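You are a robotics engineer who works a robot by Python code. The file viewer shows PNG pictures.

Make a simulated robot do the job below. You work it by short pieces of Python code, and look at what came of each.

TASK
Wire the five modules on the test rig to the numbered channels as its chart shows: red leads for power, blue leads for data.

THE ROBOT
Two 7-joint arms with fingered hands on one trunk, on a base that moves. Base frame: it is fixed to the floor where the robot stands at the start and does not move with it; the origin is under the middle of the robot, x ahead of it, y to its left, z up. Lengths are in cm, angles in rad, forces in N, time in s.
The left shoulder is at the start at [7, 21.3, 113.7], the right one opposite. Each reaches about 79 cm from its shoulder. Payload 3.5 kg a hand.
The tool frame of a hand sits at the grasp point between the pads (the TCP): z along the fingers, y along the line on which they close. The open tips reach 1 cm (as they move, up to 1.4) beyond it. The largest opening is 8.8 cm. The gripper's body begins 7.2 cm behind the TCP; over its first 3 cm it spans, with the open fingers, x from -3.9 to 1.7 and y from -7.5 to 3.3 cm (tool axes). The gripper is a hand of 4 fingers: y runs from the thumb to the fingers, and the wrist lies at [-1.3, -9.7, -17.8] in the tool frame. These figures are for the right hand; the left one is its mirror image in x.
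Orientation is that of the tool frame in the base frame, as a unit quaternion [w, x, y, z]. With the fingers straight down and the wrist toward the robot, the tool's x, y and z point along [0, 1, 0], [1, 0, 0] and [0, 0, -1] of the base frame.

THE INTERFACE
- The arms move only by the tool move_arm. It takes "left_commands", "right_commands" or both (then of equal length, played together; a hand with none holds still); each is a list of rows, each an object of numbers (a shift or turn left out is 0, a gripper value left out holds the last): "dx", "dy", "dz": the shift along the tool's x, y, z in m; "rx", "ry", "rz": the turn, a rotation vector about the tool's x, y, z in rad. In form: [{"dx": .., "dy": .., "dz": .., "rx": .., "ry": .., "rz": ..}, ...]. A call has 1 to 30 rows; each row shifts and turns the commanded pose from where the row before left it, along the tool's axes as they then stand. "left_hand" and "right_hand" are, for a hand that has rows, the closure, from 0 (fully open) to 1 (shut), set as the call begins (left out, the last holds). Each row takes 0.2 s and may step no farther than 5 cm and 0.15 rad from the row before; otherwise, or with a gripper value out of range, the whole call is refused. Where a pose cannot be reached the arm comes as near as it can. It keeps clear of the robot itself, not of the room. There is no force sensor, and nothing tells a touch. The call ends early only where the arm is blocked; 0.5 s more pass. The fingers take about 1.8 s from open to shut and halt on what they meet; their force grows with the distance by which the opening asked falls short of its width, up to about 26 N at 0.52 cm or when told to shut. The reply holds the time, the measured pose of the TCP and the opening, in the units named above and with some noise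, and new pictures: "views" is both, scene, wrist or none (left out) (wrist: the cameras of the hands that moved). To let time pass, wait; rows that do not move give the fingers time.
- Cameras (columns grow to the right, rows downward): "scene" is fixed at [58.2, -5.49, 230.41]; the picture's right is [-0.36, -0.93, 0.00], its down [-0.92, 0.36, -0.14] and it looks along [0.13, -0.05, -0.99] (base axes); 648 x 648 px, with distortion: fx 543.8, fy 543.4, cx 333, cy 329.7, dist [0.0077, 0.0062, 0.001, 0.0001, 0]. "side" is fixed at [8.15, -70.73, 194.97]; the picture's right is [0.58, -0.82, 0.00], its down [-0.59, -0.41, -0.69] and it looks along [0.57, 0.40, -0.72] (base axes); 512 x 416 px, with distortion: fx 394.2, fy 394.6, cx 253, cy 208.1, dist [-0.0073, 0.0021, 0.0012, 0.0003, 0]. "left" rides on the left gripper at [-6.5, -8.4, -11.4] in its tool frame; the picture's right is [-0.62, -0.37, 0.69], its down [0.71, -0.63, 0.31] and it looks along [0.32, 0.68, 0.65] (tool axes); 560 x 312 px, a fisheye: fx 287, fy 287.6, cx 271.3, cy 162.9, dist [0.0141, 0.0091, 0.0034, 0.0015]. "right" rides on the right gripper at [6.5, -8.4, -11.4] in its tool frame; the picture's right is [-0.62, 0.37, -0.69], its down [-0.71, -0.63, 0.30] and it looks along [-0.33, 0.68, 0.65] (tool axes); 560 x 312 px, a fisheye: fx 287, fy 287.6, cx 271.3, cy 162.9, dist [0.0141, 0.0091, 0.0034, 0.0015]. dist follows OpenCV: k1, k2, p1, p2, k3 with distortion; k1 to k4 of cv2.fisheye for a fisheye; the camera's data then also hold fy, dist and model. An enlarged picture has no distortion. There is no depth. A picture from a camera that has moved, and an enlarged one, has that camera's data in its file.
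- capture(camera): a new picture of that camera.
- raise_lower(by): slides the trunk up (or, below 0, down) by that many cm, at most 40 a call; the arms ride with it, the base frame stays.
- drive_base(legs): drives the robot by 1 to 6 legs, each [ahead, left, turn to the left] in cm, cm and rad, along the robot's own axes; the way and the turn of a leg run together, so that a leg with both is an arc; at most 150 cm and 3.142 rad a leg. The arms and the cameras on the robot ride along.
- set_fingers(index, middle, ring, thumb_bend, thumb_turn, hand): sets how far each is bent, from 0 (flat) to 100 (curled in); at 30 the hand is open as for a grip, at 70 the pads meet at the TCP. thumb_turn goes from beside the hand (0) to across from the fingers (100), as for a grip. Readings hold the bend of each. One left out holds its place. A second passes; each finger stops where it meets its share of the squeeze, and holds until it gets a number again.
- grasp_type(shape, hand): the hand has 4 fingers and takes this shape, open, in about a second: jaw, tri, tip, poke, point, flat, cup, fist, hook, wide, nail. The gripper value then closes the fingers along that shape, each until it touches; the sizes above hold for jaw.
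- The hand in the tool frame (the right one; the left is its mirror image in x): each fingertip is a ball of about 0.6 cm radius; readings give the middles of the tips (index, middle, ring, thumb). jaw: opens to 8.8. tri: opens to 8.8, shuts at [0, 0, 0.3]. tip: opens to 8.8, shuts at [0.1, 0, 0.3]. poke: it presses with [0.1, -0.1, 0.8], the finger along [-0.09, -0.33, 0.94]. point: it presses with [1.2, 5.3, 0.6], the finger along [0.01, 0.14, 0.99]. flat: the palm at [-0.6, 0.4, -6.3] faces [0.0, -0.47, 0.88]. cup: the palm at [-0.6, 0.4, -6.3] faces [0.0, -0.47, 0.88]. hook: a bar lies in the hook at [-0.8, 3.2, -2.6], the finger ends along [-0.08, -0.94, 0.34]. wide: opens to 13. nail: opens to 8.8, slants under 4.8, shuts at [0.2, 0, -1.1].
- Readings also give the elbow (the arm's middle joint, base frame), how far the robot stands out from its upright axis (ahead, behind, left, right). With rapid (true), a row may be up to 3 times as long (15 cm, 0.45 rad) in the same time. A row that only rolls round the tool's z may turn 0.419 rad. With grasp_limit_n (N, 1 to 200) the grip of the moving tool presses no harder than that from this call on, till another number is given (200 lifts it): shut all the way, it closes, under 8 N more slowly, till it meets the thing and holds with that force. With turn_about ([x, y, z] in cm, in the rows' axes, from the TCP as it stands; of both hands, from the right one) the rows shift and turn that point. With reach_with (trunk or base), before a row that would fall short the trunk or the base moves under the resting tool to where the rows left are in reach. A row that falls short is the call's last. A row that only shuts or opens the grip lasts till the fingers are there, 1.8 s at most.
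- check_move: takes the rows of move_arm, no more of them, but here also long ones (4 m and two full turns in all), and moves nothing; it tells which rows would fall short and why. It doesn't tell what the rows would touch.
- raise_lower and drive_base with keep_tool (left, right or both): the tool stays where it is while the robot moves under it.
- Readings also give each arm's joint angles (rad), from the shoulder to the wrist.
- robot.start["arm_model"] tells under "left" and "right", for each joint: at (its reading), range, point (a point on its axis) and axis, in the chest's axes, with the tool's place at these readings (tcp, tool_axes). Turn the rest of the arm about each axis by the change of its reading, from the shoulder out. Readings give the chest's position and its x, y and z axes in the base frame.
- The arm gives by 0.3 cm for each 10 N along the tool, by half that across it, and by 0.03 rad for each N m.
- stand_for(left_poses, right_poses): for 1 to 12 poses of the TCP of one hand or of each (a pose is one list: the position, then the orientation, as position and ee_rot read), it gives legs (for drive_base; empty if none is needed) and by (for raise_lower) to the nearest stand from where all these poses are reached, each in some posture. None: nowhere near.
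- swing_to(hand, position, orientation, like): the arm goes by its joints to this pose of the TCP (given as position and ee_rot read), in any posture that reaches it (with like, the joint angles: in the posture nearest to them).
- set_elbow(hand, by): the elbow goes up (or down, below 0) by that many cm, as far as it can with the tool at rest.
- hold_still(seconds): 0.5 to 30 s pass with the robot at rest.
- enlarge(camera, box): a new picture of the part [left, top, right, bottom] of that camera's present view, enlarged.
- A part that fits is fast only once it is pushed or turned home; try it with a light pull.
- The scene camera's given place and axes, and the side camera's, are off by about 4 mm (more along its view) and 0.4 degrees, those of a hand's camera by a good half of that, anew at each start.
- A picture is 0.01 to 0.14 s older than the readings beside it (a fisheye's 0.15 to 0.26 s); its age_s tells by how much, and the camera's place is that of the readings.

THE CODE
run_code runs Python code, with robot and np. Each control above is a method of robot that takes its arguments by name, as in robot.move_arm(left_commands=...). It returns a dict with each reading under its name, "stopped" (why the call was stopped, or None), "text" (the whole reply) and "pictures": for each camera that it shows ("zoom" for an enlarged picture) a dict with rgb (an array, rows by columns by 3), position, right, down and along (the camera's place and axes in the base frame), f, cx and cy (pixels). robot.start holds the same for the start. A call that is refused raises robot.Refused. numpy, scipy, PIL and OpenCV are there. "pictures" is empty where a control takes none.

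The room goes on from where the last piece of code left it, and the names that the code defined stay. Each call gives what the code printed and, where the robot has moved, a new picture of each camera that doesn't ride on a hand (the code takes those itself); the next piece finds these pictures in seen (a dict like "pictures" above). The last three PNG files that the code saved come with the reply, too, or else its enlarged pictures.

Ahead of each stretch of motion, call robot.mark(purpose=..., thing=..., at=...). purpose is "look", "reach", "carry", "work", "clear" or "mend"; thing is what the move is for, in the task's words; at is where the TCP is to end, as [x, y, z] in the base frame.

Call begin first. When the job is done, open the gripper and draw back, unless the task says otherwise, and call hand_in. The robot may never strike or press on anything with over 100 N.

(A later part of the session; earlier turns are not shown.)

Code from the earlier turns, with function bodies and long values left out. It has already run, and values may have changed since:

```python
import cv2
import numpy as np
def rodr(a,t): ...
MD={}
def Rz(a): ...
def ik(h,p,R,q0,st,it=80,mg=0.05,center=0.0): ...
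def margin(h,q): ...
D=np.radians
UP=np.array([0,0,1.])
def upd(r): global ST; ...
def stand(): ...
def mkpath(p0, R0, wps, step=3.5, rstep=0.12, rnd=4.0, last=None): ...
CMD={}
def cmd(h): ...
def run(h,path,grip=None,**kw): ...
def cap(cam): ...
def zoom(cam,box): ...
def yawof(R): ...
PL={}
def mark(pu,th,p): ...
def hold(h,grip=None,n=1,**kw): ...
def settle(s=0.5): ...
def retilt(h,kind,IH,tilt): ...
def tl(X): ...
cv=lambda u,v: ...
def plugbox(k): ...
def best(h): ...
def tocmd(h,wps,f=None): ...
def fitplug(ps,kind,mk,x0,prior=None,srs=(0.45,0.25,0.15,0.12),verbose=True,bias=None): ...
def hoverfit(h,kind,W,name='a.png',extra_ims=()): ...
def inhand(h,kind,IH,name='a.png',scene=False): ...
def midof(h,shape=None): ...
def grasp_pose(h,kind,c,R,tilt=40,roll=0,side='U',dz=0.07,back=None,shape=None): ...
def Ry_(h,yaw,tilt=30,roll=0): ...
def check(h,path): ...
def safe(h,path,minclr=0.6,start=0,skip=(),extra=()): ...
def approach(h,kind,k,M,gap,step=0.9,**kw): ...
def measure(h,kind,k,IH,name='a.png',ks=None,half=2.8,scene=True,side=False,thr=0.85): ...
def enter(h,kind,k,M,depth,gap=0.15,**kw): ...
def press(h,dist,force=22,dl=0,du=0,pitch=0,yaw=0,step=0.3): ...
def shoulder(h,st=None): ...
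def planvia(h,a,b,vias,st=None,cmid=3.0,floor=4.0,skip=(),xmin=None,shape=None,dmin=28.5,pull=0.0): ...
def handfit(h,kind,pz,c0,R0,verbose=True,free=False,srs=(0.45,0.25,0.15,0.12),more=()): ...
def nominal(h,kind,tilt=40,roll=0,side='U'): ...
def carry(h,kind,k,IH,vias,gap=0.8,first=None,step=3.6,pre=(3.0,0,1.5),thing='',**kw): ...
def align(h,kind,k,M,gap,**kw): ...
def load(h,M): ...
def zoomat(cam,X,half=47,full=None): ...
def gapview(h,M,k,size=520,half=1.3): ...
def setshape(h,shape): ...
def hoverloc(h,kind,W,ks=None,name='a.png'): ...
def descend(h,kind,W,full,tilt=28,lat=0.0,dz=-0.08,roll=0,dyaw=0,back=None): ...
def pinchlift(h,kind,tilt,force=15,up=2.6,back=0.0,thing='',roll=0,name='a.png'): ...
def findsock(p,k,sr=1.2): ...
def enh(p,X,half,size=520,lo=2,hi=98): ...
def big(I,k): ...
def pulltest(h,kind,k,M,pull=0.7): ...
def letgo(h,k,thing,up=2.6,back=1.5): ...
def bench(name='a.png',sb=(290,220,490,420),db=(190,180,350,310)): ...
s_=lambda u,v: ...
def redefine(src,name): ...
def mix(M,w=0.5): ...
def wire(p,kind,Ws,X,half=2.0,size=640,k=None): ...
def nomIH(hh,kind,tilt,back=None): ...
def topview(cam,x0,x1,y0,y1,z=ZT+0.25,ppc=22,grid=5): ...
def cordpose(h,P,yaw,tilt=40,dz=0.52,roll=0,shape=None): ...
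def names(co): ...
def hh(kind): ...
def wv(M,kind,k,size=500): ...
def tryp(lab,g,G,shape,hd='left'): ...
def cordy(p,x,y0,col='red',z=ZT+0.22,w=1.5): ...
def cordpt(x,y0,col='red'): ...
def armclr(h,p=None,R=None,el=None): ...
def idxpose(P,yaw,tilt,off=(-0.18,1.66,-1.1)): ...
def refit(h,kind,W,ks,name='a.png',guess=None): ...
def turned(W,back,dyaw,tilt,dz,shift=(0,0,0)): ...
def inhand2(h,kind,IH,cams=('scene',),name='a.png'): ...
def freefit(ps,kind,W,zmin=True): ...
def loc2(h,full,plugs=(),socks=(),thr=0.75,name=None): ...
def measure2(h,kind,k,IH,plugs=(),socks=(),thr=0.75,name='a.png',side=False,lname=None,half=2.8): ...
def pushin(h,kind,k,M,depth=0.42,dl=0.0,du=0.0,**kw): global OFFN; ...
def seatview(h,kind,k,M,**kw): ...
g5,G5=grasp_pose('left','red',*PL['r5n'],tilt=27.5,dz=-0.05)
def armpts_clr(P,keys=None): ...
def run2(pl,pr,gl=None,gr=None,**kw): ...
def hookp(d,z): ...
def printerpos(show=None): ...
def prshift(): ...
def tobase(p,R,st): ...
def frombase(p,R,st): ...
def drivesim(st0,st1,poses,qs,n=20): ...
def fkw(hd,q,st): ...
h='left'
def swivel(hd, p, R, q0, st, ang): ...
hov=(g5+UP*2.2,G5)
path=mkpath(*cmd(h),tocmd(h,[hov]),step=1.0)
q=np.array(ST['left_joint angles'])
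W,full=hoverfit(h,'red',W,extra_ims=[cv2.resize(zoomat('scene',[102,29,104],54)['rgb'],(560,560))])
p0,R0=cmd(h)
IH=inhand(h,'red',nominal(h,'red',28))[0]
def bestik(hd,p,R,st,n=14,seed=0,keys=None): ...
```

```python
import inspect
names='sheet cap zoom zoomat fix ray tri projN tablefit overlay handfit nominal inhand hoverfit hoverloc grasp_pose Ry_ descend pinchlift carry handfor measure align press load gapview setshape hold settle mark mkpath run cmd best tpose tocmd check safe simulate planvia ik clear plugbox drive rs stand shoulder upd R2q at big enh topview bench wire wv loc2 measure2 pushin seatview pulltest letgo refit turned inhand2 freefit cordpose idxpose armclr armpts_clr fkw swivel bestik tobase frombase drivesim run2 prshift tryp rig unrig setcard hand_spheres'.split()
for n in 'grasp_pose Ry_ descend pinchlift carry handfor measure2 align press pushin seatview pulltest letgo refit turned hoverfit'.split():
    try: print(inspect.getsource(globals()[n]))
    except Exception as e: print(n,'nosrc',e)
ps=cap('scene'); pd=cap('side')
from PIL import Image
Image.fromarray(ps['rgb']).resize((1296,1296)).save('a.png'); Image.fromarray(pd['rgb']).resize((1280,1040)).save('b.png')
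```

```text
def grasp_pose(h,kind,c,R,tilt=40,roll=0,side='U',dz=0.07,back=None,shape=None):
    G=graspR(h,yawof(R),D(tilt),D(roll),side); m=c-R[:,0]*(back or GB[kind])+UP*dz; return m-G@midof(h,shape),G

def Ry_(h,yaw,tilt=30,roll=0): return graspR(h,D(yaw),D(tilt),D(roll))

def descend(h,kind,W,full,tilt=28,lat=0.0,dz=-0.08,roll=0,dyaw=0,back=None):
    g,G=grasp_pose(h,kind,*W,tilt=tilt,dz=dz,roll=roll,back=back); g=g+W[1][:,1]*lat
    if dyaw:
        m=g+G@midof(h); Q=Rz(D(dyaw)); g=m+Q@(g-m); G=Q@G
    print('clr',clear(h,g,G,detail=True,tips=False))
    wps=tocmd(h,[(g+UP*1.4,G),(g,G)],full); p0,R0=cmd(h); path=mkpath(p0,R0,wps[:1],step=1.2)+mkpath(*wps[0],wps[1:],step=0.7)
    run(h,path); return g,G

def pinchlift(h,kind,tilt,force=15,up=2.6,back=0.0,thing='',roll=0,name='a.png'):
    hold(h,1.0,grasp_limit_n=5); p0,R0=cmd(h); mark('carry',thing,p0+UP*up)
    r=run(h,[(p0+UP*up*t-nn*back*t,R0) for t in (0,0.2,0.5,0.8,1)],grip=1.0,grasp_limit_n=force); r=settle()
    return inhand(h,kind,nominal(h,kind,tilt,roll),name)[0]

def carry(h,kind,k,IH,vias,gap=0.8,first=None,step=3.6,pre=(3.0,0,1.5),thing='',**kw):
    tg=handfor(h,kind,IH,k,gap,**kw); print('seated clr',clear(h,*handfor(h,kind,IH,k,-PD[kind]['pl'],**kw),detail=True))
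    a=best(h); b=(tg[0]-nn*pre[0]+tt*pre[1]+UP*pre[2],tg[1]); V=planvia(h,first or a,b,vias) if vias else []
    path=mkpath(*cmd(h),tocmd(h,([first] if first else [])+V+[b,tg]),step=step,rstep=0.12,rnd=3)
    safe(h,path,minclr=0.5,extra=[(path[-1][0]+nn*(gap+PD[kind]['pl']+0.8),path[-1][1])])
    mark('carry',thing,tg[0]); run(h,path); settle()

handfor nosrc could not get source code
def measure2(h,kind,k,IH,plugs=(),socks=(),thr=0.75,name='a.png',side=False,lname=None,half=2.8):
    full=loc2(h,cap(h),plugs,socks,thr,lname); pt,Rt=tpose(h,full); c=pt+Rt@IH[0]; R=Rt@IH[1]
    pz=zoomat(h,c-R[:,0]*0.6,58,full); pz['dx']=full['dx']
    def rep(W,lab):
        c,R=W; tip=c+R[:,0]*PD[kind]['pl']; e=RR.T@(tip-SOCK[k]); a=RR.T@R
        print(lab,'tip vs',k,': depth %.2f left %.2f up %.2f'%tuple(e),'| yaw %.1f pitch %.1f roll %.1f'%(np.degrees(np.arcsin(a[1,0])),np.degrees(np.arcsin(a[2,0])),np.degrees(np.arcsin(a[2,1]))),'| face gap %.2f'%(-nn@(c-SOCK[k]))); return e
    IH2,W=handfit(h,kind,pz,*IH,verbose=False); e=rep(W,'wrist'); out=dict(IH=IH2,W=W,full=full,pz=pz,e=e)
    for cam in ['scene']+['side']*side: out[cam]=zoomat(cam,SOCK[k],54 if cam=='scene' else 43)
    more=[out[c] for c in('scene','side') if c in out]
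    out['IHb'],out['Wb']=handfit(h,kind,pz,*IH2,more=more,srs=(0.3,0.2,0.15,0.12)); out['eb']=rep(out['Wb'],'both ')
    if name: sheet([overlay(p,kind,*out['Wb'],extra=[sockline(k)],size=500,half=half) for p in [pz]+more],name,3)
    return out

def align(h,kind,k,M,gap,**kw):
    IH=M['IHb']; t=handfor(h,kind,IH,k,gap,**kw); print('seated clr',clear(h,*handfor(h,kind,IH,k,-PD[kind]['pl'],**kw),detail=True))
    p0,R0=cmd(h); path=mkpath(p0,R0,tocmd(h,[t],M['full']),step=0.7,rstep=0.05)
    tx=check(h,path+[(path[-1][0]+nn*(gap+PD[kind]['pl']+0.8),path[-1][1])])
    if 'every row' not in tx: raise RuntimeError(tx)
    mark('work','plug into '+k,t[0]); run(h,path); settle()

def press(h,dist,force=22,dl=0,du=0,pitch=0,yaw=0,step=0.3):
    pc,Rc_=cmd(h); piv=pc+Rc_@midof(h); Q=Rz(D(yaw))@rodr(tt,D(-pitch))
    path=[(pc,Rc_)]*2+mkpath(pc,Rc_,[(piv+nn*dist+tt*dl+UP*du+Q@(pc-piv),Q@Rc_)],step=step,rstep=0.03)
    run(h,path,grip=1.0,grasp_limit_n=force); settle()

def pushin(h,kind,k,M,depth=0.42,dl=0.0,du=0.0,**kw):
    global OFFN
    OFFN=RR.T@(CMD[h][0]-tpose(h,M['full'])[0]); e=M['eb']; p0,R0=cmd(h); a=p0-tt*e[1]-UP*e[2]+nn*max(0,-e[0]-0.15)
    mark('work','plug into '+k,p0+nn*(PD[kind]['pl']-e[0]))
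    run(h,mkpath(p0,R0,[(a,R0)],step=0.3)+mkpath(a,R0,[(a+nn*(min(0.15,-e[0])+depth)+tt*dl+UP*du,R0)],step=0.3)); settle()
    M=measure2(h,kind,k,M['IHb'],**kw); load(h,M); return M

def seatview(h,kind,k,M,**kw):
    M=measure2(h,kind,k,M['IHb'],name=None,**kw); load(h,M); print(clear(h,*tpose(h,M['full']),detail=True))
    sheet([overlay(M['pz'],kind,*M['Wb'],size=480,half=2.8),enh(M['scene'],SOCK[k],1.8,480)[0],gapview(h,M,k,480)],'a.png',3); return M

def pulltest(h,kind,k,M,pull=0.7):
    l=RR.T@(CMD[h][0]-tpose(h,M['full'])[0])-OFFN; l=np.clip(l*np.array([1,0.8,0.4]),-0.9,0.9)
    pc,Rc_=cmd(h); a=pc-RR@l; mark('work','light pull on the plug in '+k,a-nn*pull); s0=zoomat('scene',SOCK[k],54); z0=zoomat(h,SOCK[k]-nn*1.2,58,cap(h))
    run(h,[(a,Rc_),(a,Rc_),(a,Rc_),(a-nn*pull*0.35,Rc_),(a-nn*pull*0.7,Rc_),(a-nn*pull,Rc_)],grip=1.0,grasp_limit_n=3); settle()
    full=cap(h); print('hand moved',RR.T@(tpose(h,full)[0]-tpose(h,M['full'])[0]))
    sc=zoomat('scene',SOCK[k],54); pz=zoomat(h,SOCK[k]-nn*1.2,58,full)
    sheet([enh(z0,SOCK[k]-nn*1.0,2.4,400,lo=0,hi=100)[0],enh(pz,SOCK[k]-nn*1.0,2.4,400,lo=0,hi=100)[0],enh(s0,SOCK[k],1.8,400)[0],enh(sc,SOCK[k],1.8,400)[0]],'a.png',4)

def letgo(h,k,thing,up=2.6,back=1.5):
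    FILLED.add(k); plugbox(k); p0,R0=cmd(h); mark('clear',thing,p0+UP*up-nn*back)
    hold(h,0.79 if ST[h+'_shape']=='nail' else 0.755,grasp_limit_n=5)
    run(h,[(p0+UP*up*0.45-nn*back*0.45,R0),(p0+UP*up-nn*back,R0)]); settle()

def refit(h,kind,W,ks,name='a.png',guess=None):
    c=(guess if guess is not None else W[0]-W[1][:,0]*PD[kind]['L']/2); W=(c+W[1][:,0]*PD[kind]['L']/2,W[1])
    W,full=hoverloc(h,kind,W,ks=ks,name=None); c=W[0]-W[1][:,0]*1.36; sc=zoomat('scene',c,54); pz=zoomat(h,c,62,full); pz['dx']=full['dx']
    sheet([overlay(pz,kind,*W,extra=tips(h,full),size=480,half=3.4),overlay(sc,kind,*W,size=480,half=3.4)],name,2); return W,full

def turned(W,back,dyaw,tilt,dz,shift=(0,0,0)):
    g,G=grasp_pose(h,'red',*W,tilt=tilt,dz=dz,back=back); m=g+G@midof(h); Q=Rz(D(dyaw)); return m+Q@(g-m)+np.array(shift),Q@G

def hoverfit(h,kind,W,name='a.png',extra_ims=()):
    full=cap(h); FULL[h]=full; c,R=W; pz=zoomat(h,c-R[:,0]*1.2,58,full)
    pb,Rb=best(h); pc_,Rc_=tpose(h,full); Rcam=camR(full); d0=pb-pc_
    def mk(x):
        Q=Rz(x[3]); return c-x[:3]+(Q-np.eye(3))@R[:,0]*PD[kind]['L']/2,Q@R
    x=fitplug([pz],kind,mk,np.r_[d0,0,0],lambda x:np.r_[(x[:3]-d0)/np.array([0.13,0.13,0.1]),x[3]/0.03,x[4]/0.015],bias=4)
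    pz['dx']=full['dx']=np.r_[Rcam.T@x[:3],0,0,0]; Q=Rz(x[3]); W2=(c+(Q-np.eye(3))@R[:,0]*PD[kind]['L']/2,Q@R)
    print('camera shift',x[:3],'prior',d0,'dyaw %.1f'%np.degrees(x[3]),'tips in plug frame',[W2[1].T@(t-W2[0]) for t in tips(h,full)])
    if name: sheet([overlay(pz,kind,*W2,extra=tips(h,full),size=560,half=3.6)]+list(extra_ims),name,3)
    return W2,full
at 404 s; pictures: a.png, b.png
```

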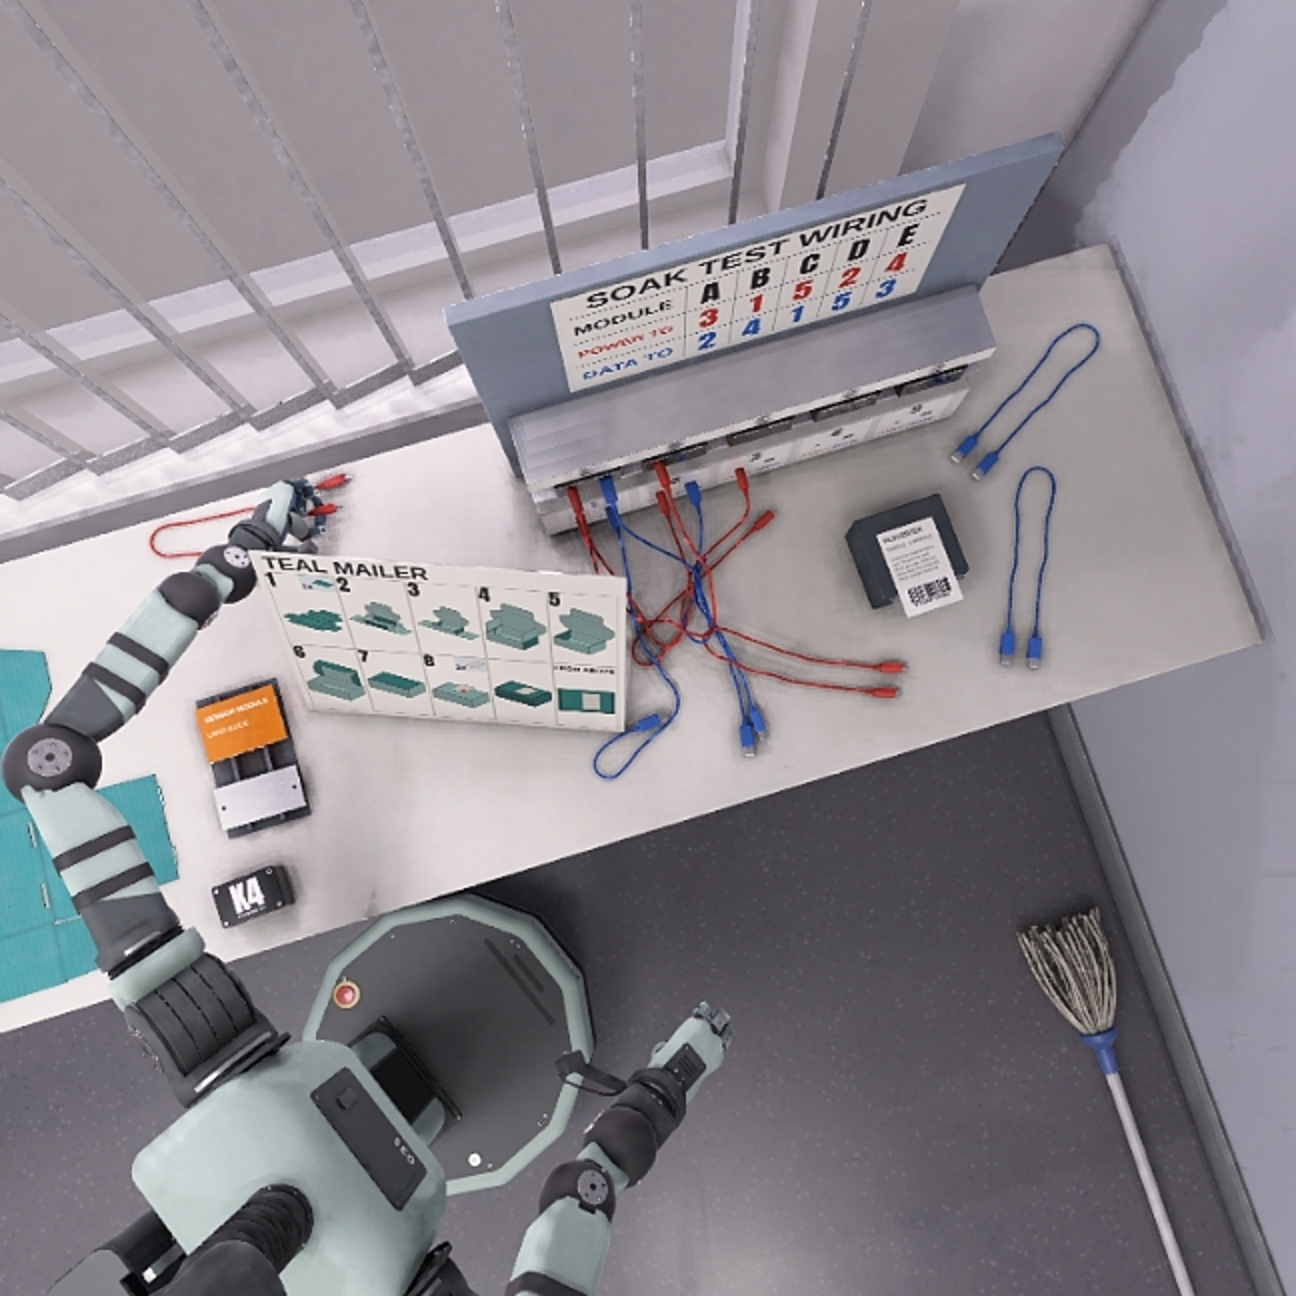

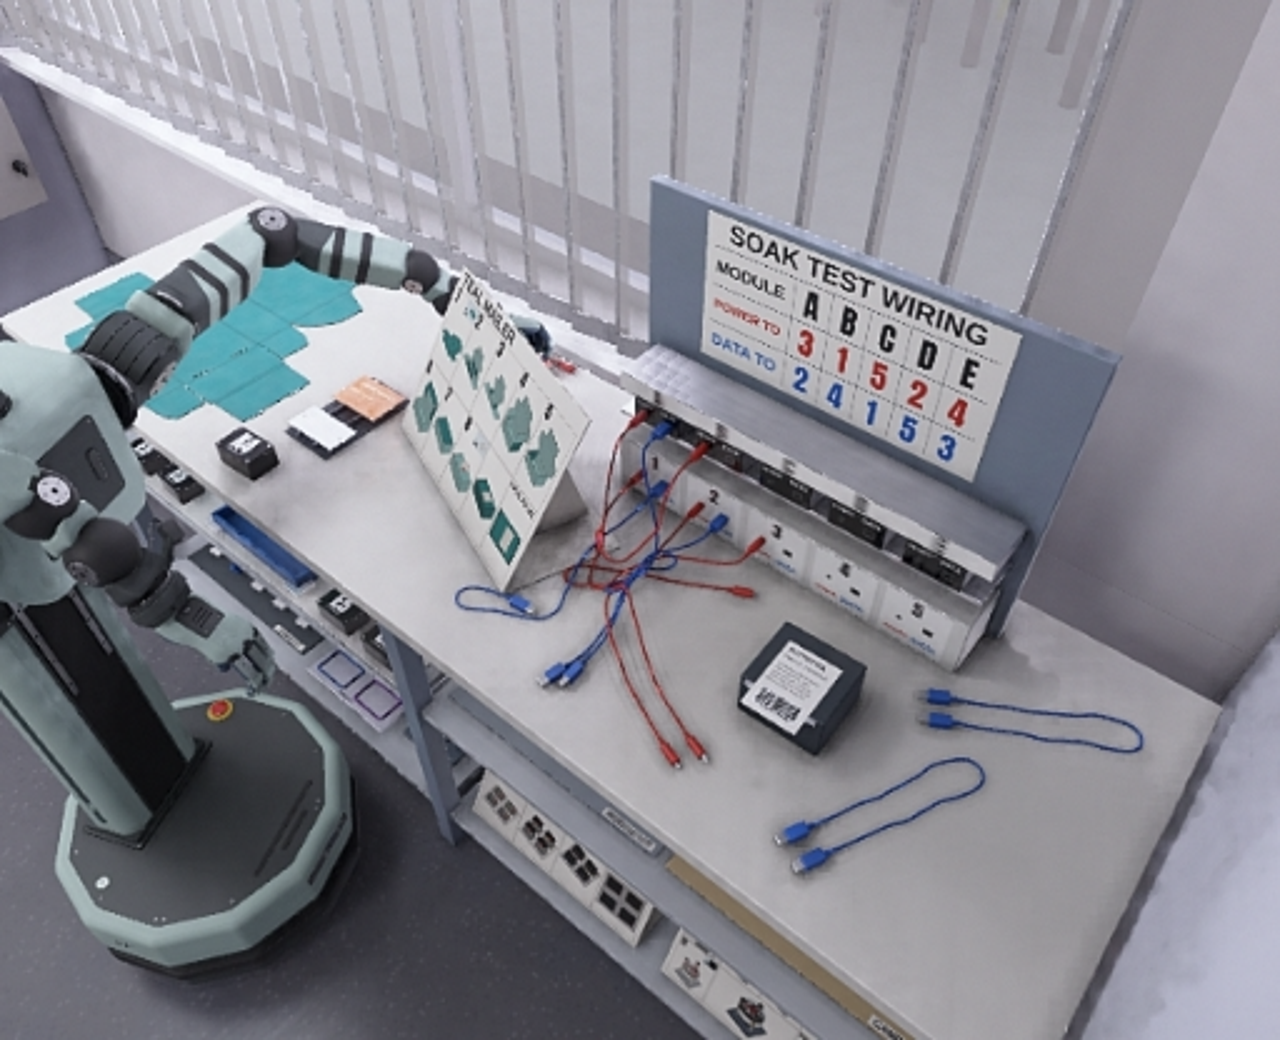

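```python
print(ST.keys()); print({k:v for k,v in ST.items() if k not in('text','pictures')}); print(stand()); print(CMD)
am=robot.start['arm_model']; 
for hd in am: 
    print(hd); 
    print(am[hd] if not isinstance(am[hd],dict) else {k:v for k,v in am[hd].items()})
```

```text
dict_keys(['stopped', 'text', 'time', 'left_position', 'left_ee_rot', 'left_opening', 'left_shape', 'left_bend', 'left_fingertips', 'left_joint angles', 'left_elbow', 'right_position', 'right_ee_rot', 'right_opening', 'right_shape', 'right_bend', 'right_fingertips', 'right_joint angles', 'right_elbow', 'trunk travel left (down, up)', 'robot x, y, heading', 'stands out', 'chest position', 'chest axes', 'pictures'])
{'stopped': None, 'time': 404.1, 'left_position': [112.61, 22.93, 88.27], 'left_ee_rot': [0.16, 0.721, 0.652, -0.174], 'left_opening': 0.82, 'left_shape': 'nail', 'left_bend': [74.0, 100.0, 100.0, 50.0, 100.0], 'left_fingertips': [[-0.3, 0.89, -0.99], [0.66, -0.23, -4.95], [2.12, -0.37, -5.48], [-0.24, -1.16, -1.2]], 'left_joint angles': [2.562, 1.407, 0.141, 1.293, 0.471, 0.11, -0.379], 'left_elbow': [86.25, 52.61, 116.45], 'right_position': [35.26, 1.82, 104.01], 'right_ee_rot': [-0.005, 0.986, 0.165, -0.002], 'right_opening': 3.4, 'right_shape': 'jaw', 'right_bend': [53.0, 54.0, 53.0, 55.0, 100.0], 'right_fingertips': [[0.5, 2.37, 0.42], [-0.86, 2.45, 0.28], [-2.31, 2.51, -0.03], [-0.02, -2.39, 0.19]], 'right_joint angles': [2.96, 0.145, 0.394, 2.318, 0.382, -0.065, 0.152], 'right_elbow': [16.05, 25.7, 142.06], 'trunk travel left (down, up)': [-70.0, 14.0], 'robot x, y, heading': [34.58, 47.8, -1.242], 'stands out': [50.3, 26.5, 71.3, 30.6], 'chest position': [34.88, 47.63, 113.74], 'chest axes': [[0.3226, -0.9465, -0.0022], [0.9465, 0.3226, -0.0018], [0.0024, -0.0014, 1.0]]}
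(34.58, 47.8, -1.242, 113.74)
{'left': (array([112.72,  22.95,  88.32]), array([[ 0.09,  0.99, -0.04],
       [ 0.88, -0.1 , -0.47],
       [-0.47,  0.  , -0.88]]))}
left
{'at': [2.66459, -0.03665, 0.66776, 1.60832, 0.63984, -0.41591, 0.06545], 'range': [[-1.15192, 2.96706], [-0.40143, 2.56563], [-2.56563, 2.56563], [0.03491, 2.51327], [-1.46608, 1.46608], [-2.00713, 2.00713], [-3.00197, 3.00197]], 'point': [[6.68, 14.64, 0.02], [6.68, 21.39, 0.02], [10.72, 21.07, 7.89], [22.14, 18.54, 25.16], [38.39, 4.69, 18.57], [44.72, 4.49, 15.07], [48.05, 4.49, 10.69]], 'axis': [[0.0, -1.0, 0.0009], [-0.8896, 0.0004, 0.4567], [-0.4564, 0.0359, -0.8891], [0.564, 0.7845, -0.2578], [0.4819, -0.0591, 0.8743], [-0.052, -0.9979, -0.0388], [-0.6055, 0.0007, 0.7959]], 'slides': [False, False, False, False, False, False, False], 'tcp': [54.49, 3.22, -2.67], 'tool_axes': [[0.0, 1.0, -0.0008], [1.0, 0.0, 0.0046], [0.0046, -0.0008, -1.0]]}
right
{'at': [2.77752, 0.01902, -0.5702, 2.19737, -0.46583, -0.00803, -0.33824], 'range': [[-1.15192, 2.96706], [-0.40143, 2.56563], [-2.56563, 2.56563], [0.03491, 2.51327], [-1.46608, 1.46608], [-2.00713, 2.00713], [-3.00197, 3.00197]], 'point': [[6.68, -14.44, 0.05], [6.68, -21.19, 0.05], [9.81, -21.35, 8.33], [19.38, -23.29, 26.77], [31.01, -33.7, 10.78], [35.43, -33.73, 5.06], [38.76, -33.73, 0.68]], 'axis': [[0.0, -1.0, 0.0009], [0.9354, -0.0003, -0.3535], [0.3534, -0.0181, 0.9353], [0.5106, 0.8415, -0.1766], [-0.7459, 0.3314, -0.5778], [-0.2642, -0.9435, -0.2001], [0.6054, -0.0007, -0.7959]], 'slides': [False, False, False, False, False, False, False], 'tcp': [45.2, -32.48, -12.68], 'tool_axes': [[0.0001, 1.0, -0.0009], [1.0, -0.0001, 0.0045], [0.0045, -0.0009, -1.0]]}
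at 404 s; pictures: none, as the robot has not moved
```

```python
z1=zoom('scene',[300,230,408,338]); z2=zoom('side',[212,170,312,270])
def up(I,n): return np.array(Image.fromarray(I).resize((n,int(n*I.shape[0]/I.shape[1])),Image.LANCZOS))
Image.fromarray(up(z1['rgb'],1200)).save('a.png'); Image.fromarray(up(z2['rgb'],1200)).save('b.png')
I=topview('scene',55,105,-75,5,ppc=18); 
print(type(I))
Image.fromarray(I if isinstance(I,np.ndarray) else I[0]).save('c.png')
```

```text
<class 'numpy.ndarray'>
at 404 s; pictures: a.png, b.png, c.png
```

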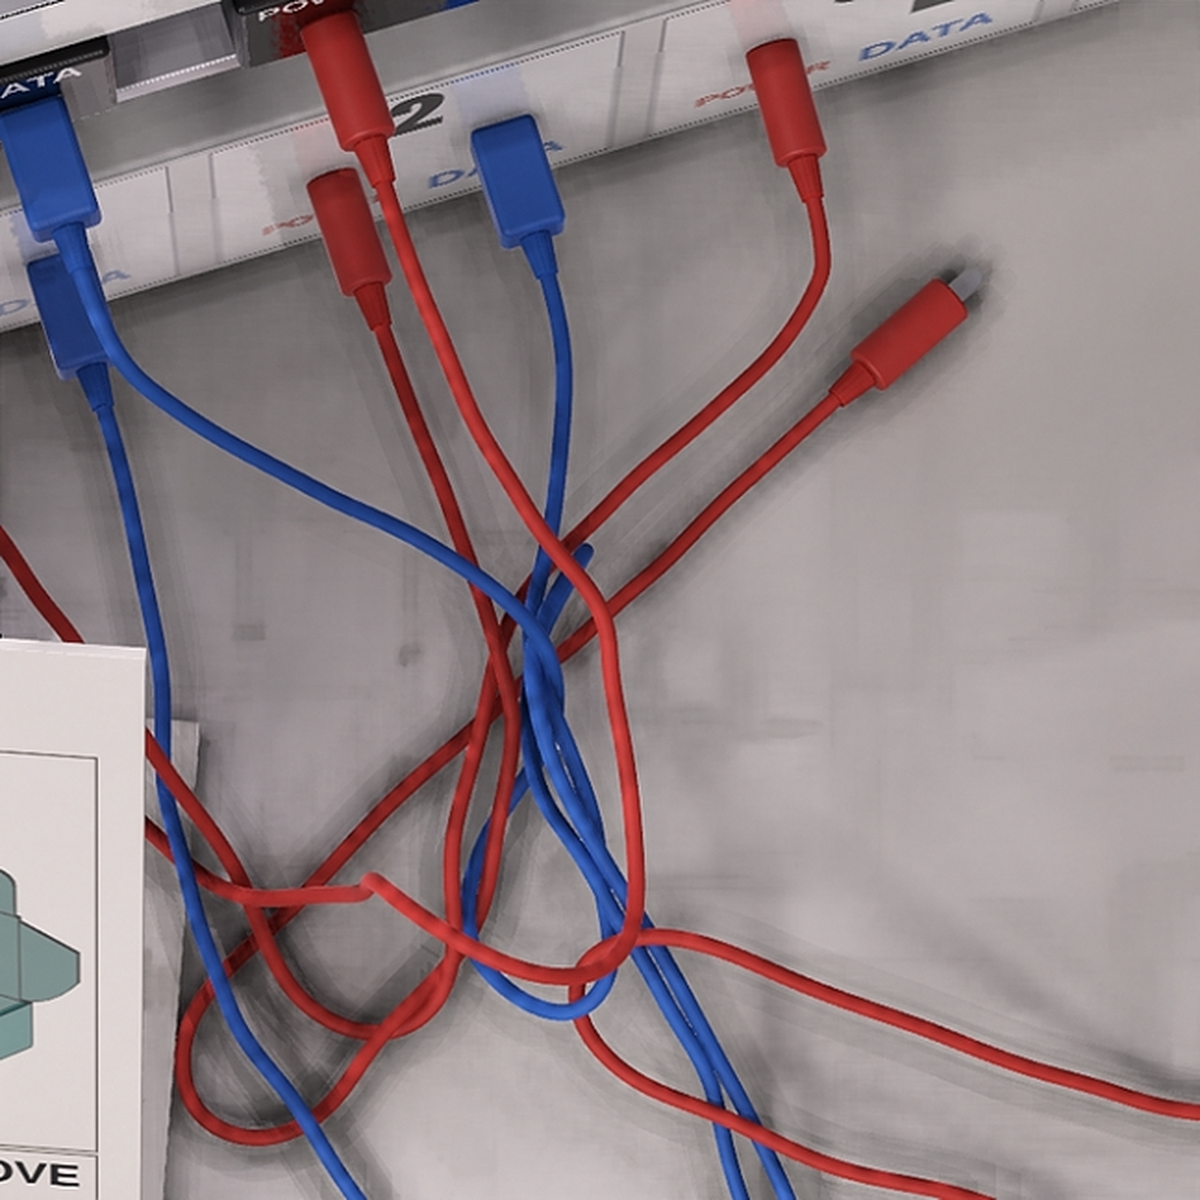

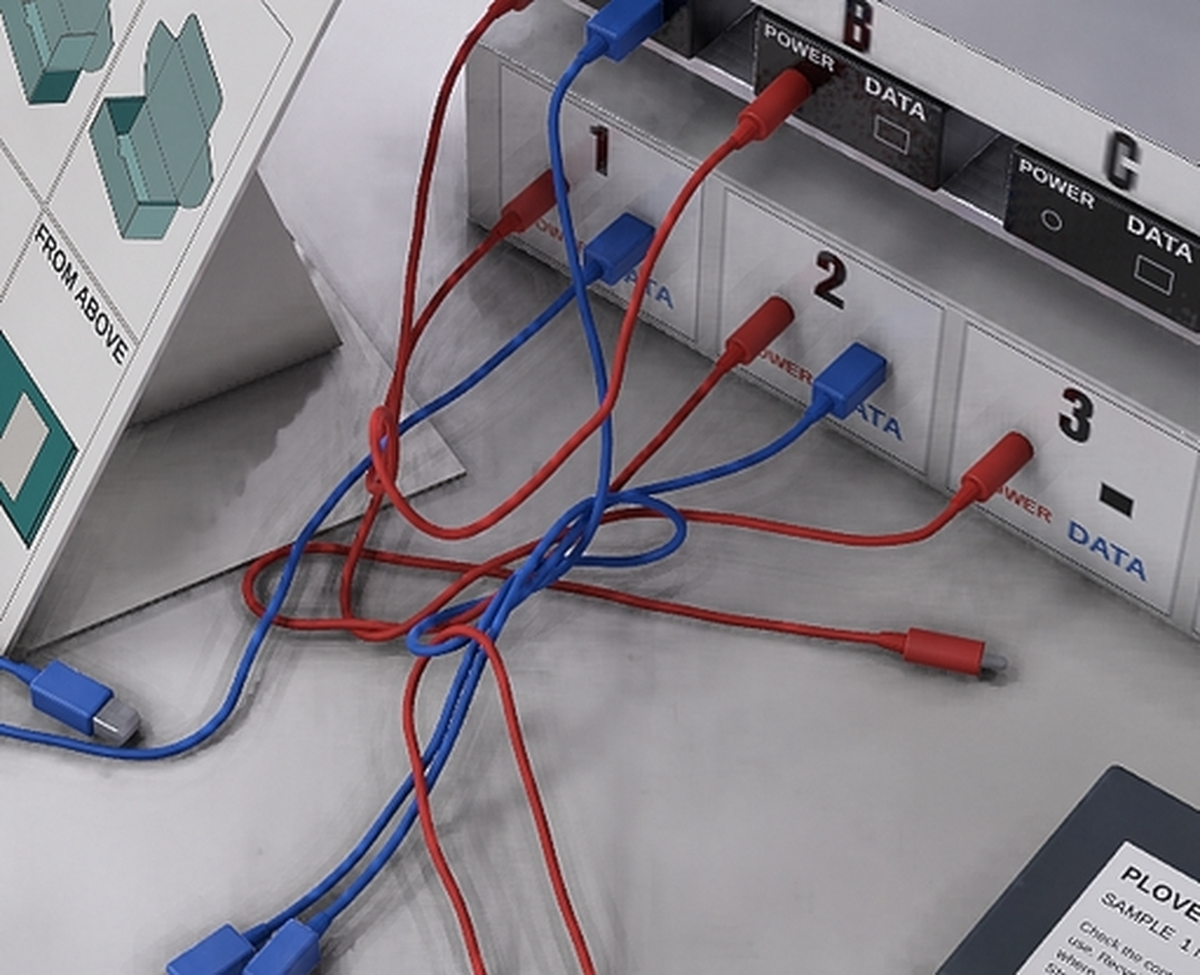

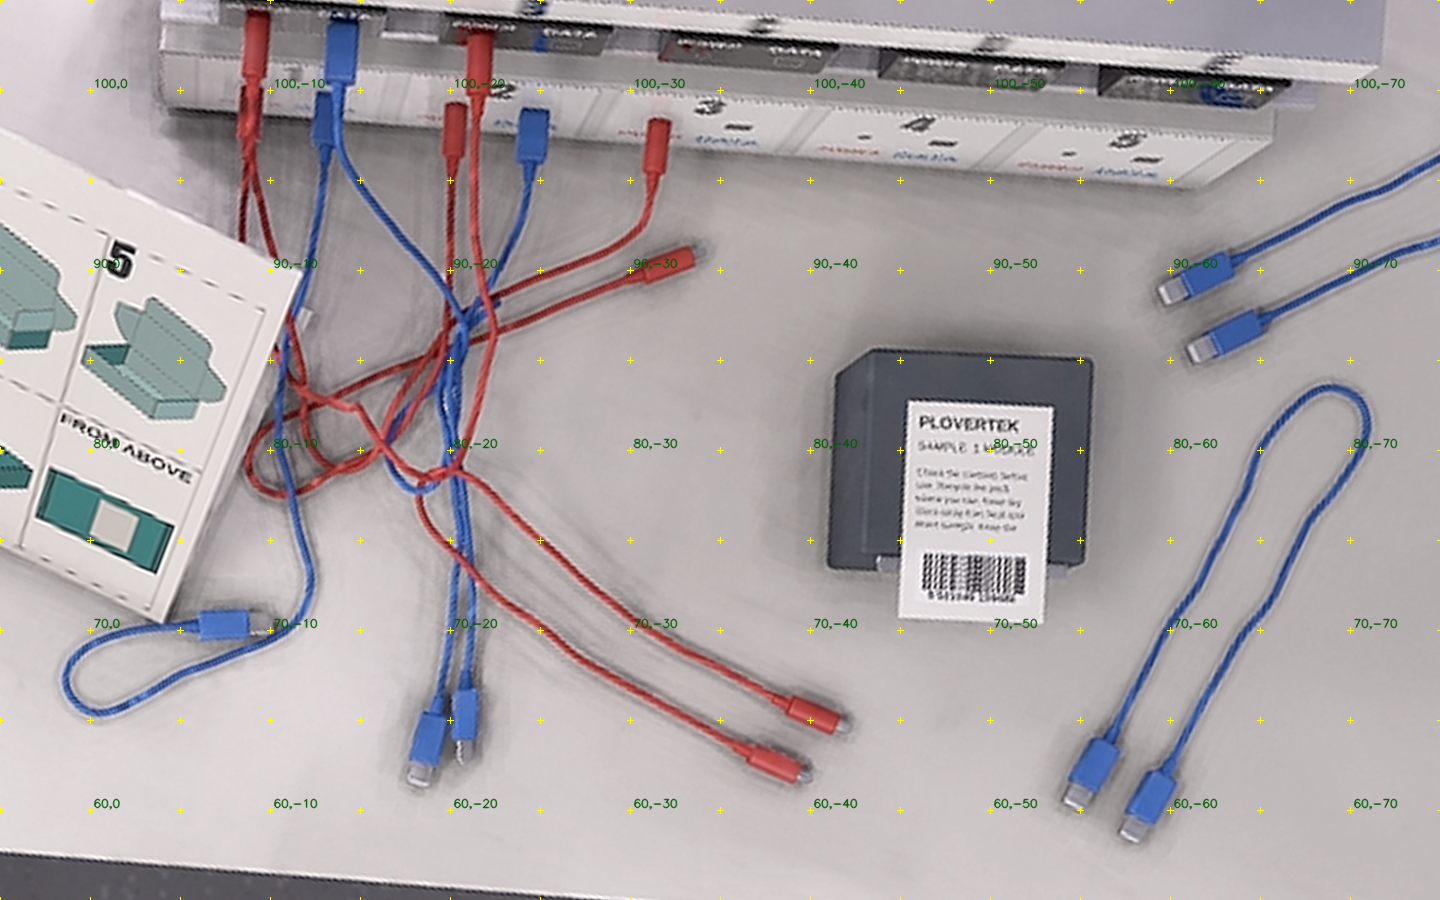

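```python
h='left'
G0=Ry_(h,0,27)
def HR(yaw,pitch=0,roll=0,G=None): return Rz(D(yaw))@rodr(np.array([0,1.,0]),D(-pitch))@rodr(np.array([1.,0,0]),D(roll))@(G0 if G is None else G)
def HP(m,yaw,pitch=0,roll=0,G=None,hd='left'): R=HR(yaw,pitch,roll,G); return np.array(m,float)-R@midof(hd),R
pb,Rb=best(h); print(pb+Rb@midof(h), np.degrees(yawof(Rb@IH[1])), (Rb@IH[1])[:,0])
stR=stand(); q0=np.array(ST['left_joint angles'])
def follow(hd,path,q,st,center=0.02,every=3,keys=None,show=True):
    out=[]
    for i,(p,R) in enumerate(path):
        q,ep,er,P=ik(hd,p,R,q,st,center=center); out.append((q.copy(),ep,er,P))
        if show and (i%every==0 or i==len(path)-1 or ep>0.3): print(i,np.round(p),np.round(q,2),'mg %.2f'%np.min(margin(hd,q)),'e %.1f'%ep,'el',np.round(P[3]),'wd %.0f'%np.linalg.norm(P[5]-P[1]),armpts_clr(P,keys))
    return q,out
W1=[HP((110,36,94),-92,8),HP((105,42,116),-85,50),HP((98,43,146),-85,85),HP((78,43,147),-115,85),HP((64,26,147),-120,85),HP((57,18,147),-115,85)]
path=mkpath(pb,Rb,W1,step=4,rstep=0.13,rnd=6); print(len(path))
q1,o=follow(h,path,q0,stR,center=0.0)
q1,o=follow(h,path,q0,stR,center=0.05)
print(check(h,path))
```

```text
[112.69  23.26  89.36] -97.6931198050429 [-0.13 -0.99  0.01]
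32
0 [112.  25.  89.] [ 2.79  1.7   0.35  1.31  0.74  0.29 -0.73] mg 0.18 e 0.0 el [ 85.  56. 110.] wd 49 (4.5, 'card')
3 [110.  35.  94.] [ 2.56  2.13  1.22  1.55  1.13  0.43 -0.94] mg 0.34 e 0.0 el [ 80.  63. 102.] wd 44 (10.8, 'table')
6 [107.  38. 105.] [ 2.61  2.23  1.59  1.7   1.34  0.31 -0.74] mg 0.13 e 0.0 el [ 78.  64. 100.] wd 40 (8.9, 'table')
9 [105.  41. 116.] [ 2.66  2.2   1.83  1.8   1.42  0.21 -0.45] mg 0.05 e 0.0 el [ 79.  63. 101.] wd 38 (9.3, 'table')
12 [102.  41. 128.] [ 2.61  2.06  2.03  1.84  1.42  0.17 -0.14] mg 0.05 e 0.0 el [ 81.  63. 104.] wd 38 (12.8, 'K4')
15 [100.  42. 139.] [2.54 1.84 2.23 1.79 1.42 0.25 0.09] mg 0.05 e 0.0 el [ 83.  62. 110.] wd 38 (16.2, 'K4')
18 [ 92.  42. 147.] [2.38 1.73 2.52 1.85 1.42 0.18 0.35] mg 0.05 e 0.5 el [ 84.  61. 113.] wd 37 (17.8, 'K4')
19 [ 88.  42. 147.] [2.42 1.75 2.52 1.93 1.42 0.07 0.45] mg 0.05 e 0.9 el [ 84.  61. 113.] wd 36 (17.6, 'K4')
20 [ 85.  42. 147.] [ 2.46  1.75  2.52  2.    1.42 -0.03  0.55] mg 0.05 e 1.1 el [ 84.  61. 112.] wd 34 (17.5, 'K4')
21 [ 81.  42. 147.] [ 2.51  1.73  2.52  2.07  1.42 -0.11  0.66] mg 0.05 e 1.3 el [ 84.  61. 113.] wd 33 (17.6, 'K4')
22 [ 77.  40. 147.] [ 2.54  1.68  2.52  2.14  1.42 -0.15  0.79] mg 0.05 e 1.2 el [ 84.  60. 114.] wd 32 (18.1, 'K4')
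23 [ 74.  38. 147.] [ 2.53  1.62  2.52  2.22  1.42 -0.12  0.91] mg 0.05 e 1.0 el [ 85.  59. 115.] wd 30 (18.4, 'K4')
24 [ 72.  35. 147.] [ 2.5   1.54  2.52  2.29  1.42 -0.06  1.02] mg 0.05 e 0.9 el [ 85.  58. 117.] wd 29 (18.8, 'K4')
25 [ 69.  32. 147.] [2.45 1.45 2.52 2.34 1.42 0.02 1.11] mg 0.05 e 0.9 el [ 85.  56. 119.] wd 27 (19.2, 'K4')
26 [ 67.  29. 147.] [2.92 1.32 1.97 2.36 1.42 0.09 1.28] mg 0.05 e 0.4 el [ 84.  56. 124.] wd 27 (20.1, 'K4')
27 [ 64.  26. 147.] [2.92 1.2  1.9  2.38 1.42 0.19 1.4 ] mg 0.05 e 0.3 el [ 83.  55. 127.] wd 27 (20.7, 'K4')
28 [ 62.  23. 147.] [2.92 1.06 1.81 2.37 1.42 0.3  1.51] mg 0.05 e 0.3 el [ 81.  53. 130.] wd 27 (21.4, 'K4')
29 [ 59.  20. 147.] [2.92 0.92 1.72 2.34 1.42 0.4  1.6 ] mg 0.05 e 0.5 el [ 79.  51. 133.] wd 27 (22.1, 'K4')
30 [ 57.  18. 147.] [2.92 0.82 1.66 2.3  1.42 0.46 1.66] mg 0.05 e 0.6 el [ 77.  50. 135.] wd 28 (22.5, 'K4')
31 [ 57.  17. 147.] [2.92 0.77 1.63 2.28 1.42 0.48 1.69] mg 0.05 e 0.7 el [ 76.  49. 136.] wd 29 (22.7, 'K4')
0 [112.  25.  89.] [ 2.47  1.63  0.56  1.32  0.67  0.23 -0.63] mg 0.50 e 0.0 el [ 86.  56. 112.] wd 49 (4.5, 'card')
3 [110.  35.  94.] [ 2.15  2.05  1.3   1.59  0.92  0.27 -0.78] mg 0.51 e 0.0 el [ 80.  65. 107.] wd 44 (12.4, 'card')
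6 [107.  38. 105.] [ 2.02  2.24  1.65  1.77  0.91  0.08 -0.54] mg 0.32 e 0.0 el [ 76.  70. 107.] wd 40 (15.5, 'K4')
9 [105.  41. 116.] [ 2.09  2.31  1.88  1.87  0.95 -0.   -0.29] mg 0.25 e 0.0 el [ 74.  71. 105.] wd 38 (14.2, 'table')
12 [102.  41. 128.] [ 2.08  2.22  2.14  1.9   1.01 -0.   -0.02] mg 0.34 e 0.0 el [ 76.  70. 107.] wd 38 (15.7, 'K4')
15 [100.  42. 139.] [1.93 2.08 2.45 1.86 1.02 0.06 0.23] mg 0.11 e 0.0 el [ 78.  69. 111.] wd 38 (17.3, 'K4')
18 [ 92.  42. 147.] [2.38 1.73 2.52 1.85 1.42 0.18 0.35] mg 0.05 e 0.5 el [ 84.  61. 113.] wd 37 (17.8, 'K4')
19 [ 88.  42. 147.] [2.42 1.75 2.52 1.93 1.42 0.07 0.45] mg 0.05 e 0.9 el [ 84.  61. 113.] wd 36 (17.6, 'K4')
20 [ 85.  42. 147.] [ 2.46  1.75  2.52  2.    1.42 -0.03  0.55] mg 0.05 e 1.1 el [ 84.  61. 112.] wd 34 (17.5, 'K4')
21 [ 81.  42. 147.] [ 2.51  1.73  2.52  2.07  1.42 -0.11  0.66] mg 0.05 e 1.3 el [ 84.  61. 113.] wd 33 (17.6, 'K4')
22 [ 77.  40. 147.] [ 2.54  1.68  2.52  2.14  1.42 -0.15  0.79] mg 0.05 e 1.2 el [ 84.  60. 114.] wd 32 (18.1, 'K4')
23 [ 74.  38. 147.] [ 2.53  1.62  2.52  2.22  1.42 -0.12  0.91] mg 0.05 e 1.0 el [ 85.  59. 115.] wd 30 (18.4, 'K4')
24 [ 72.  35. 147.] [ 2.92  1.52  2.09  2.27  1.42 -0.05  1.03] mg 0.05 e 0.7 el [ 85.  58. 118.] wd 29 (18.9, 'K4')
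25 [ 69.  32. 147.] [2.92 1.43 2.03 2.32 1.42 0.01 1.15] mg 0.05 e 0.5 el [ 84.  57. 121.] wd 28 (19.5, 'K4')
26 [ 67.  29. 147.] [2.92 1.32 1.97 2.36 1.42 0.09 1.28] mg 0.05 e 0.4 el [ 84.  56. 124.] wd 27 (20.1, 'K4')
27 [ 64.  26. 147.] [2.92 1.2  1.9  2.38 1.42 0.19 1.4 ] mg 0.05 e 0.3 el [ 83.  55. 127.] wd 27 (20.7, 'K4')
28 [ 62.  23. 147.] [2.92 1.06 1.81 2.37 1.42 0.3  1.51] mg 0.05 e 0.3 el [ 81.  53. 130.] wd 27 (21.4, 'K4')
29 [ 59.  20. 147.] [2.92 0.92 1.72 2.34 1.42 0.4  1.6 ] mg 0.05 e 0.5 el [ 79.  51. 133.] wd 27 (22.1, 'K4')
30 [ 57.  18. 147.] [2.92 0.82 1.66 2.3  1.42 0.46 1.66] mg 0.05 e 0.6 el [ 77.  50. 135.] wd 28 (22.5, 'K4')
31 [ 57.  17. 147.] [2.92 0.77 1.63 2.28 1.42 0.48 1.69] mg 0.05 e 0.7 el [ 76.  49. 136.] wd 29 (22.7, 'K4')
left hand would fall short: row 10, 11, 12, 13, 14, 15, 16 (row 10: joint 2, 3 at its end (1 is at the shoulder); short by 0.9 cm and 0.017 rad; another posture of the arm reaches the last pose; with reach_with the robot looks for a place from which the rows are in reach)
at 404 s; pictures: scene, side
```

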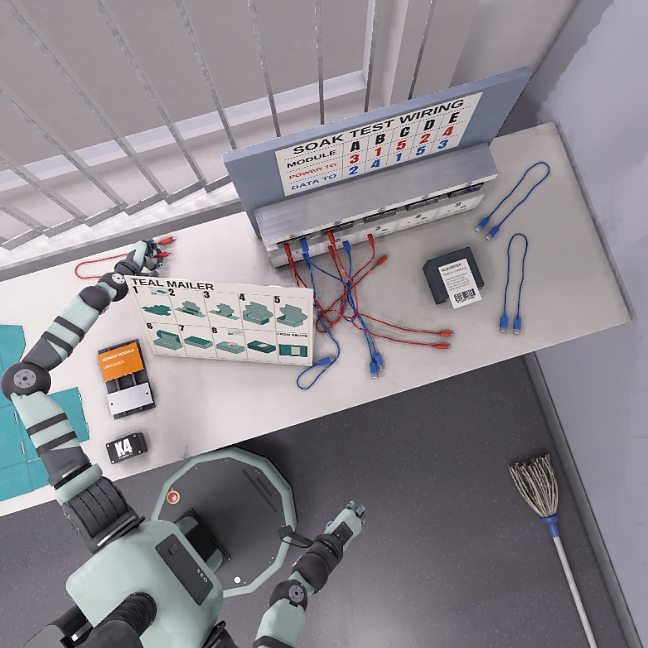

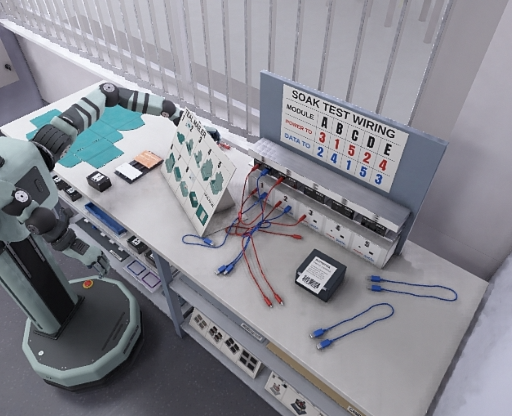

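```python
from scipy.optimize import least_squares
mL=midof('left'); axL=IH[1][:,0].copy()
def jplan(hd,q0,targets,sts,wp=0.04,ws=1.2,mg=0.3,ax=None,endq=None):
    rg=MD[hd]['rg']; n=len(targets); ax=axL if ax is None else ax
    def res(x):
        Q=x.reshape(n,7); out=[]; prev=q0
        for q,(m,pit),st in zip(Q,targets,sts):
            p,R,P=fkw(hd,q,st); a=R@ax
            out+= [(p+R@mL-np.array(m))*1.0,[wp*min(0,np.degrees(np.arcsin(a[2]))-pit)],ws*(q-prev),4*np.maximum(0,rg[:,0]+mg-q),4*np.maximum(0,q-rg[:,1]+mg),[4*max(0,q[1]-1.35)]]; prev=q
        if endq is not None: out.append(0.5*ws*(prev-endq))
        return np.concatenate(out)
    s=least_squares(res,np.tile(q0,n)); Q=s.x.reshape(n,7); W=[]
    for q,st in zip(Q,sts):
        p,R,P=fkw(hd,q,st); a=R@ax; W.append((p,R)); print(np.round(p+R@mL),np.round(q,2),'mg %.2f'%np.min(margin(hd,q)),'yaw %.0f pitch %.0f'%(np.degrees(np.arctan2(a[1],a[0])),np.degrees(np.arcsin(a[2]))),'fing',np.round(R[:,2],2),'el',np.round(P[3]),'wd %.0f'%np.linalg.norm(P[5]-P[1]),armpts_clr(P))
    return Q,W
stU=stR[:3]+(127.6,)
T=[((110,35,95),0),((106,41,112),30),((101,43,132),60),((82,43,146),60),((68,30,146),60),((60,15,146),60)]
print('up'); Q,W=jplan(h,q0,T,[stR,stR,stR,stU,stU,stU])
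T=[((110,35,95),0),((106,41,118),30),((101,43,146),60),((82,43,146),60),((68,30,146),60),((60,15,146),60)]
print('low'); Q2,W2=jplan(h,q0,T,[stR]*6)
```

```text
up
[110.  35.  95.] [ 2.68  1.19 -0.26  0.88  0.71 -0.9  -0.53] mg 0.29 yaw -110 pitch -2 fing [-0.55 -0.26 -0.79] el [ 86.  50. 122.] wd 54 (9.5, 'window')
[106.  41. 112.] [ 2.8   1.03 -0.64  0.55  0.86 -1.75 -0.67] mg 0.17 yaw -108 pitch 15 fing [-0.73 -0.41 -0.54] el [ 84.  50. 126.] wd 56 (10.3, 'window')
[101.  43. 132.] [ 3.05  0.69 -0.86  0.51  0.85 -1.94 -0.69] mg -0.08 yaw -113 pitch 13 fing [-0.55 -0.45 -0.7 ] el [ 78.  51. 135.] wd 56 (19.2, 'window')
[ 82.  43. 146.] [ 2.73 -0.1  -1.25  1.43 -0.46 -2.08 -1.42] mg -0.08 yaw 147 pitch 18 fing [-0.07  0.95 -0.3 ] el [ 61.  36. 154.] wd 48 (30.1, 'support')
[ 68.  30. 146.] [ 2.96 -0.44 -0.45  1.6  -0.58 -2.2  -1.4 ] mg -0.19 yaw 101 pitch 32 fing [ 0.63  0.76 -0.16] el [ 49.  37. 154.] wd 45 (37.9, 'K4')
[ 60.  15. 146.] [ 2.97 -0.38  0.07  1.22 -0.98 -2.03 -1.5 ] mg -0.03 yaw 33 pitch 22 fing [ 0.9  -0.21 -0.37] el [ 49.  37. 154.] wd 49 (37.9, 'K4')
low
[110.  35.  95.] [ 2.69  0.9  -0.33  1.46  0.91 -0.13  0.71] mg 0.28 yaw -50 pitch -13 fing [ 0.07 -0.26 -0.96] el [ 83.  46. 128.] wd 46 (2.4, 'card')
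[106.  41. 118.] [ 2.68  0.26 -0.58  1.6   1.19 -0.41  1.45] mg 0.28 yaw -8 pitch 14 fing [ 0.67  0.1  -0.74] el [ 71.  37. 138.] wd 43 (9.2, 'support')
[101.  43. 146.] [ 2.7  -0.08 -0.95  1.3   1.18 -0.49  1.54] mg 0.27 yaw 4 pitch 54 fing [ 0.97  0.19 -0.15] el [ 62.  35. 140.] wd 47 (23.7, 'K4')
[ 82.  43. 146.] [ 2.86 -0.5  -0.98  1.46  1.41 -1.01  1.35] mg -0.10 yaw 28 pitch 43 fing [ 0.94  0.17 -0.31] el [ 49.  35. 139.] wd 44 (24.2, 'K4')
[ 68.  30. 146.] [ 2.87  1.08  1.22  1.3   0.85 -1.76  0.73] mg 0.09 yaw -143 pitch 50 fing [-0.93  0.33  0.14] el [ 82.  51. 129.] wd 49 (21.2, 'K4')
[ 60.  15. 146.] [ 2.59  0.78  1.39  1.19  0.67 -1.4   0.66] mg 0.37 yaw -152 pitch 49 fing [-0.97  0.24 -0.05] el [ 79.  42. 133.] wd 51 (22.0, 'K4')
at 404 s; pictures: none, as the robot has not moved
```

```python
import time
def samples(hd,m,pit,st,n=40,mg=0.3,seed=0,ax=None,q2max=1.4):
    rg=MD[hd]['rg'].copy(); lo=rg[:,0]+mg; hi=rg[:,1]-mg; hi[1]=min(hi[1],q2max); lo[0]=1.0; rng=np.random.default_rng(seed); out=[]; ax=axL if ax is None else ax
    for i in range(n):
        qi=lo+(hi-lo)*rng.uniform(0.05,0.95,7)
        def res(q):
            p,R,P=fkw(hd,q,st); a=R@ax
            return np.r_[p+R@mL-np.array(m),0.3*min(0,np.degrees(np.arcsin(a[2]))-pit),0.3*(q-qi)]
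        s=least_squares(res,qi,bounds=(lo,hi),max_nfev=25); 
        if np.abs(s.fun[:4]).max()<1.2: out.append(s.x)
    return np.array(out)
def dp(q0,S,w=np.array([1.5,1.5,1,1,0.7,0.7,0.6])):
    c=np.zeros(1); prev=q0[None]; B=[]
    for X in S:
        d=(((X[:,None]-prev[None])*w)**2).sum(2)+c[None]; B.append(d.argmin(1)); c=d.min(1); prev=X
    i=c.argmin(); print('cost',c.min()); out=[]
    for X,b in zip(S[::-1],B[::-1]): out.append(X[i]); i=b[i]
    return np.array(out[::-1])
def showq(hd,Q,sts):
    W=[]
    for q,st in zip(Q,sts):
        p,R,P=fkw(hd,q,st); a=R@axL; W.append((p,R)); print(np.round(p+R@mL),np.round(q,2),'mg %.2f'%np.min(margin(hd,q)),'yaw %.0f pitch %.0f'%(np.degrees(np.arctan2(a[1],a[0])),np.degrees(np.arcsin(a[2]))),'fing',np.round(R[:,2],2),'el',np.round(P[3]),'wd %.0f'%np.linalg.norm(P[5]-P[1]),armpts_clr(P))
    return W
t0=time.time()
Ps=[((110,35,97),0),((106,41,114),25),((101,43,132),45),((92,43,132),50),((82,42,132),50),((70,30,132),50),((62,16,132),50)]
S1=[samples(h,m,pit,stR,n=70) for m,pit in Ps]; print([len(s) for s in S1],time.time()-t0)
if min(len(s) for s in S1): Q=dp(q0,S1); W=showq(h,Q,[stR]*len(Q))
```

```text
[67, 44, 39, 22, 21, 34, 42] 32.77935576438904
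cost 25.07341942343428
[110.  35.  97.] [ 2.13  0.51 -0.26  1.49  1.17 -0.02  1.55] mg 0.30 yaw -27 pitch 6 fing [ 0.64  0.09 -0.76] el [ 79.  31. 125.] wd 45 (-2.4, 'card')
[106.  41. 114.] [ 2.04  0.15 -0.84  1.41  1.16 -0.74  1.72] mg 0.30 yaw 4 pitch 25 fing [ 0.7   0.52 -0.49] el [ 72.  25. 125.] wd 46 (1.7, 'support')
[101.  43. 132.] [ 2.14 -0.04 -1.22  1.44  1.16 -0.81  1.68] mg 0.31 yaw 9 pitch 45 fing [ 0.77  0.6  -0.22] el [ 67.  24. 129.] wd 45 (12.1, 'support')
[ 92.  43. 132.] [ 1.83 -0.1  -1.62  1.49  1.15 -1.28  1.57] mg 0.30 yaw 33 pitch 50 fing [ 0.53  0.83 -0.17] el [ 66.  21. 122.] wd 45 (13.2, 'support')
[ 82.  42. 132.] [ 1.54 -0.1  -2.02  1.66  1.16 -1.61  1.77] mg 0.30 yaw 95 pitch 66 fing [0.32 0.94 0.1 ] el [ 66.  20. 114.] wd 42 (16.6, 'support')
[ 70.  30. 132.] [ 2.67  1.4   0.76  1.7  -1.17 -1.43  1.16] mg 0.30 yaw 134 pitch 50 fing [-0.87  0.46 -0.19] el [ 86.  52. 119.] wd 41 (17.1, 'support')
[ 62.  16. 132.] [ 2.67  1.1   0.74  1.75 -0.42 -1.18  1.41] mg 0.30 yaw -130 pitch 50 fing [-0.95  0.23  0.22] el [ 84.  48. 126.] wd 42 (20.6, 'K4')
at 404 s; pictures: none, as the robot has not moved
```

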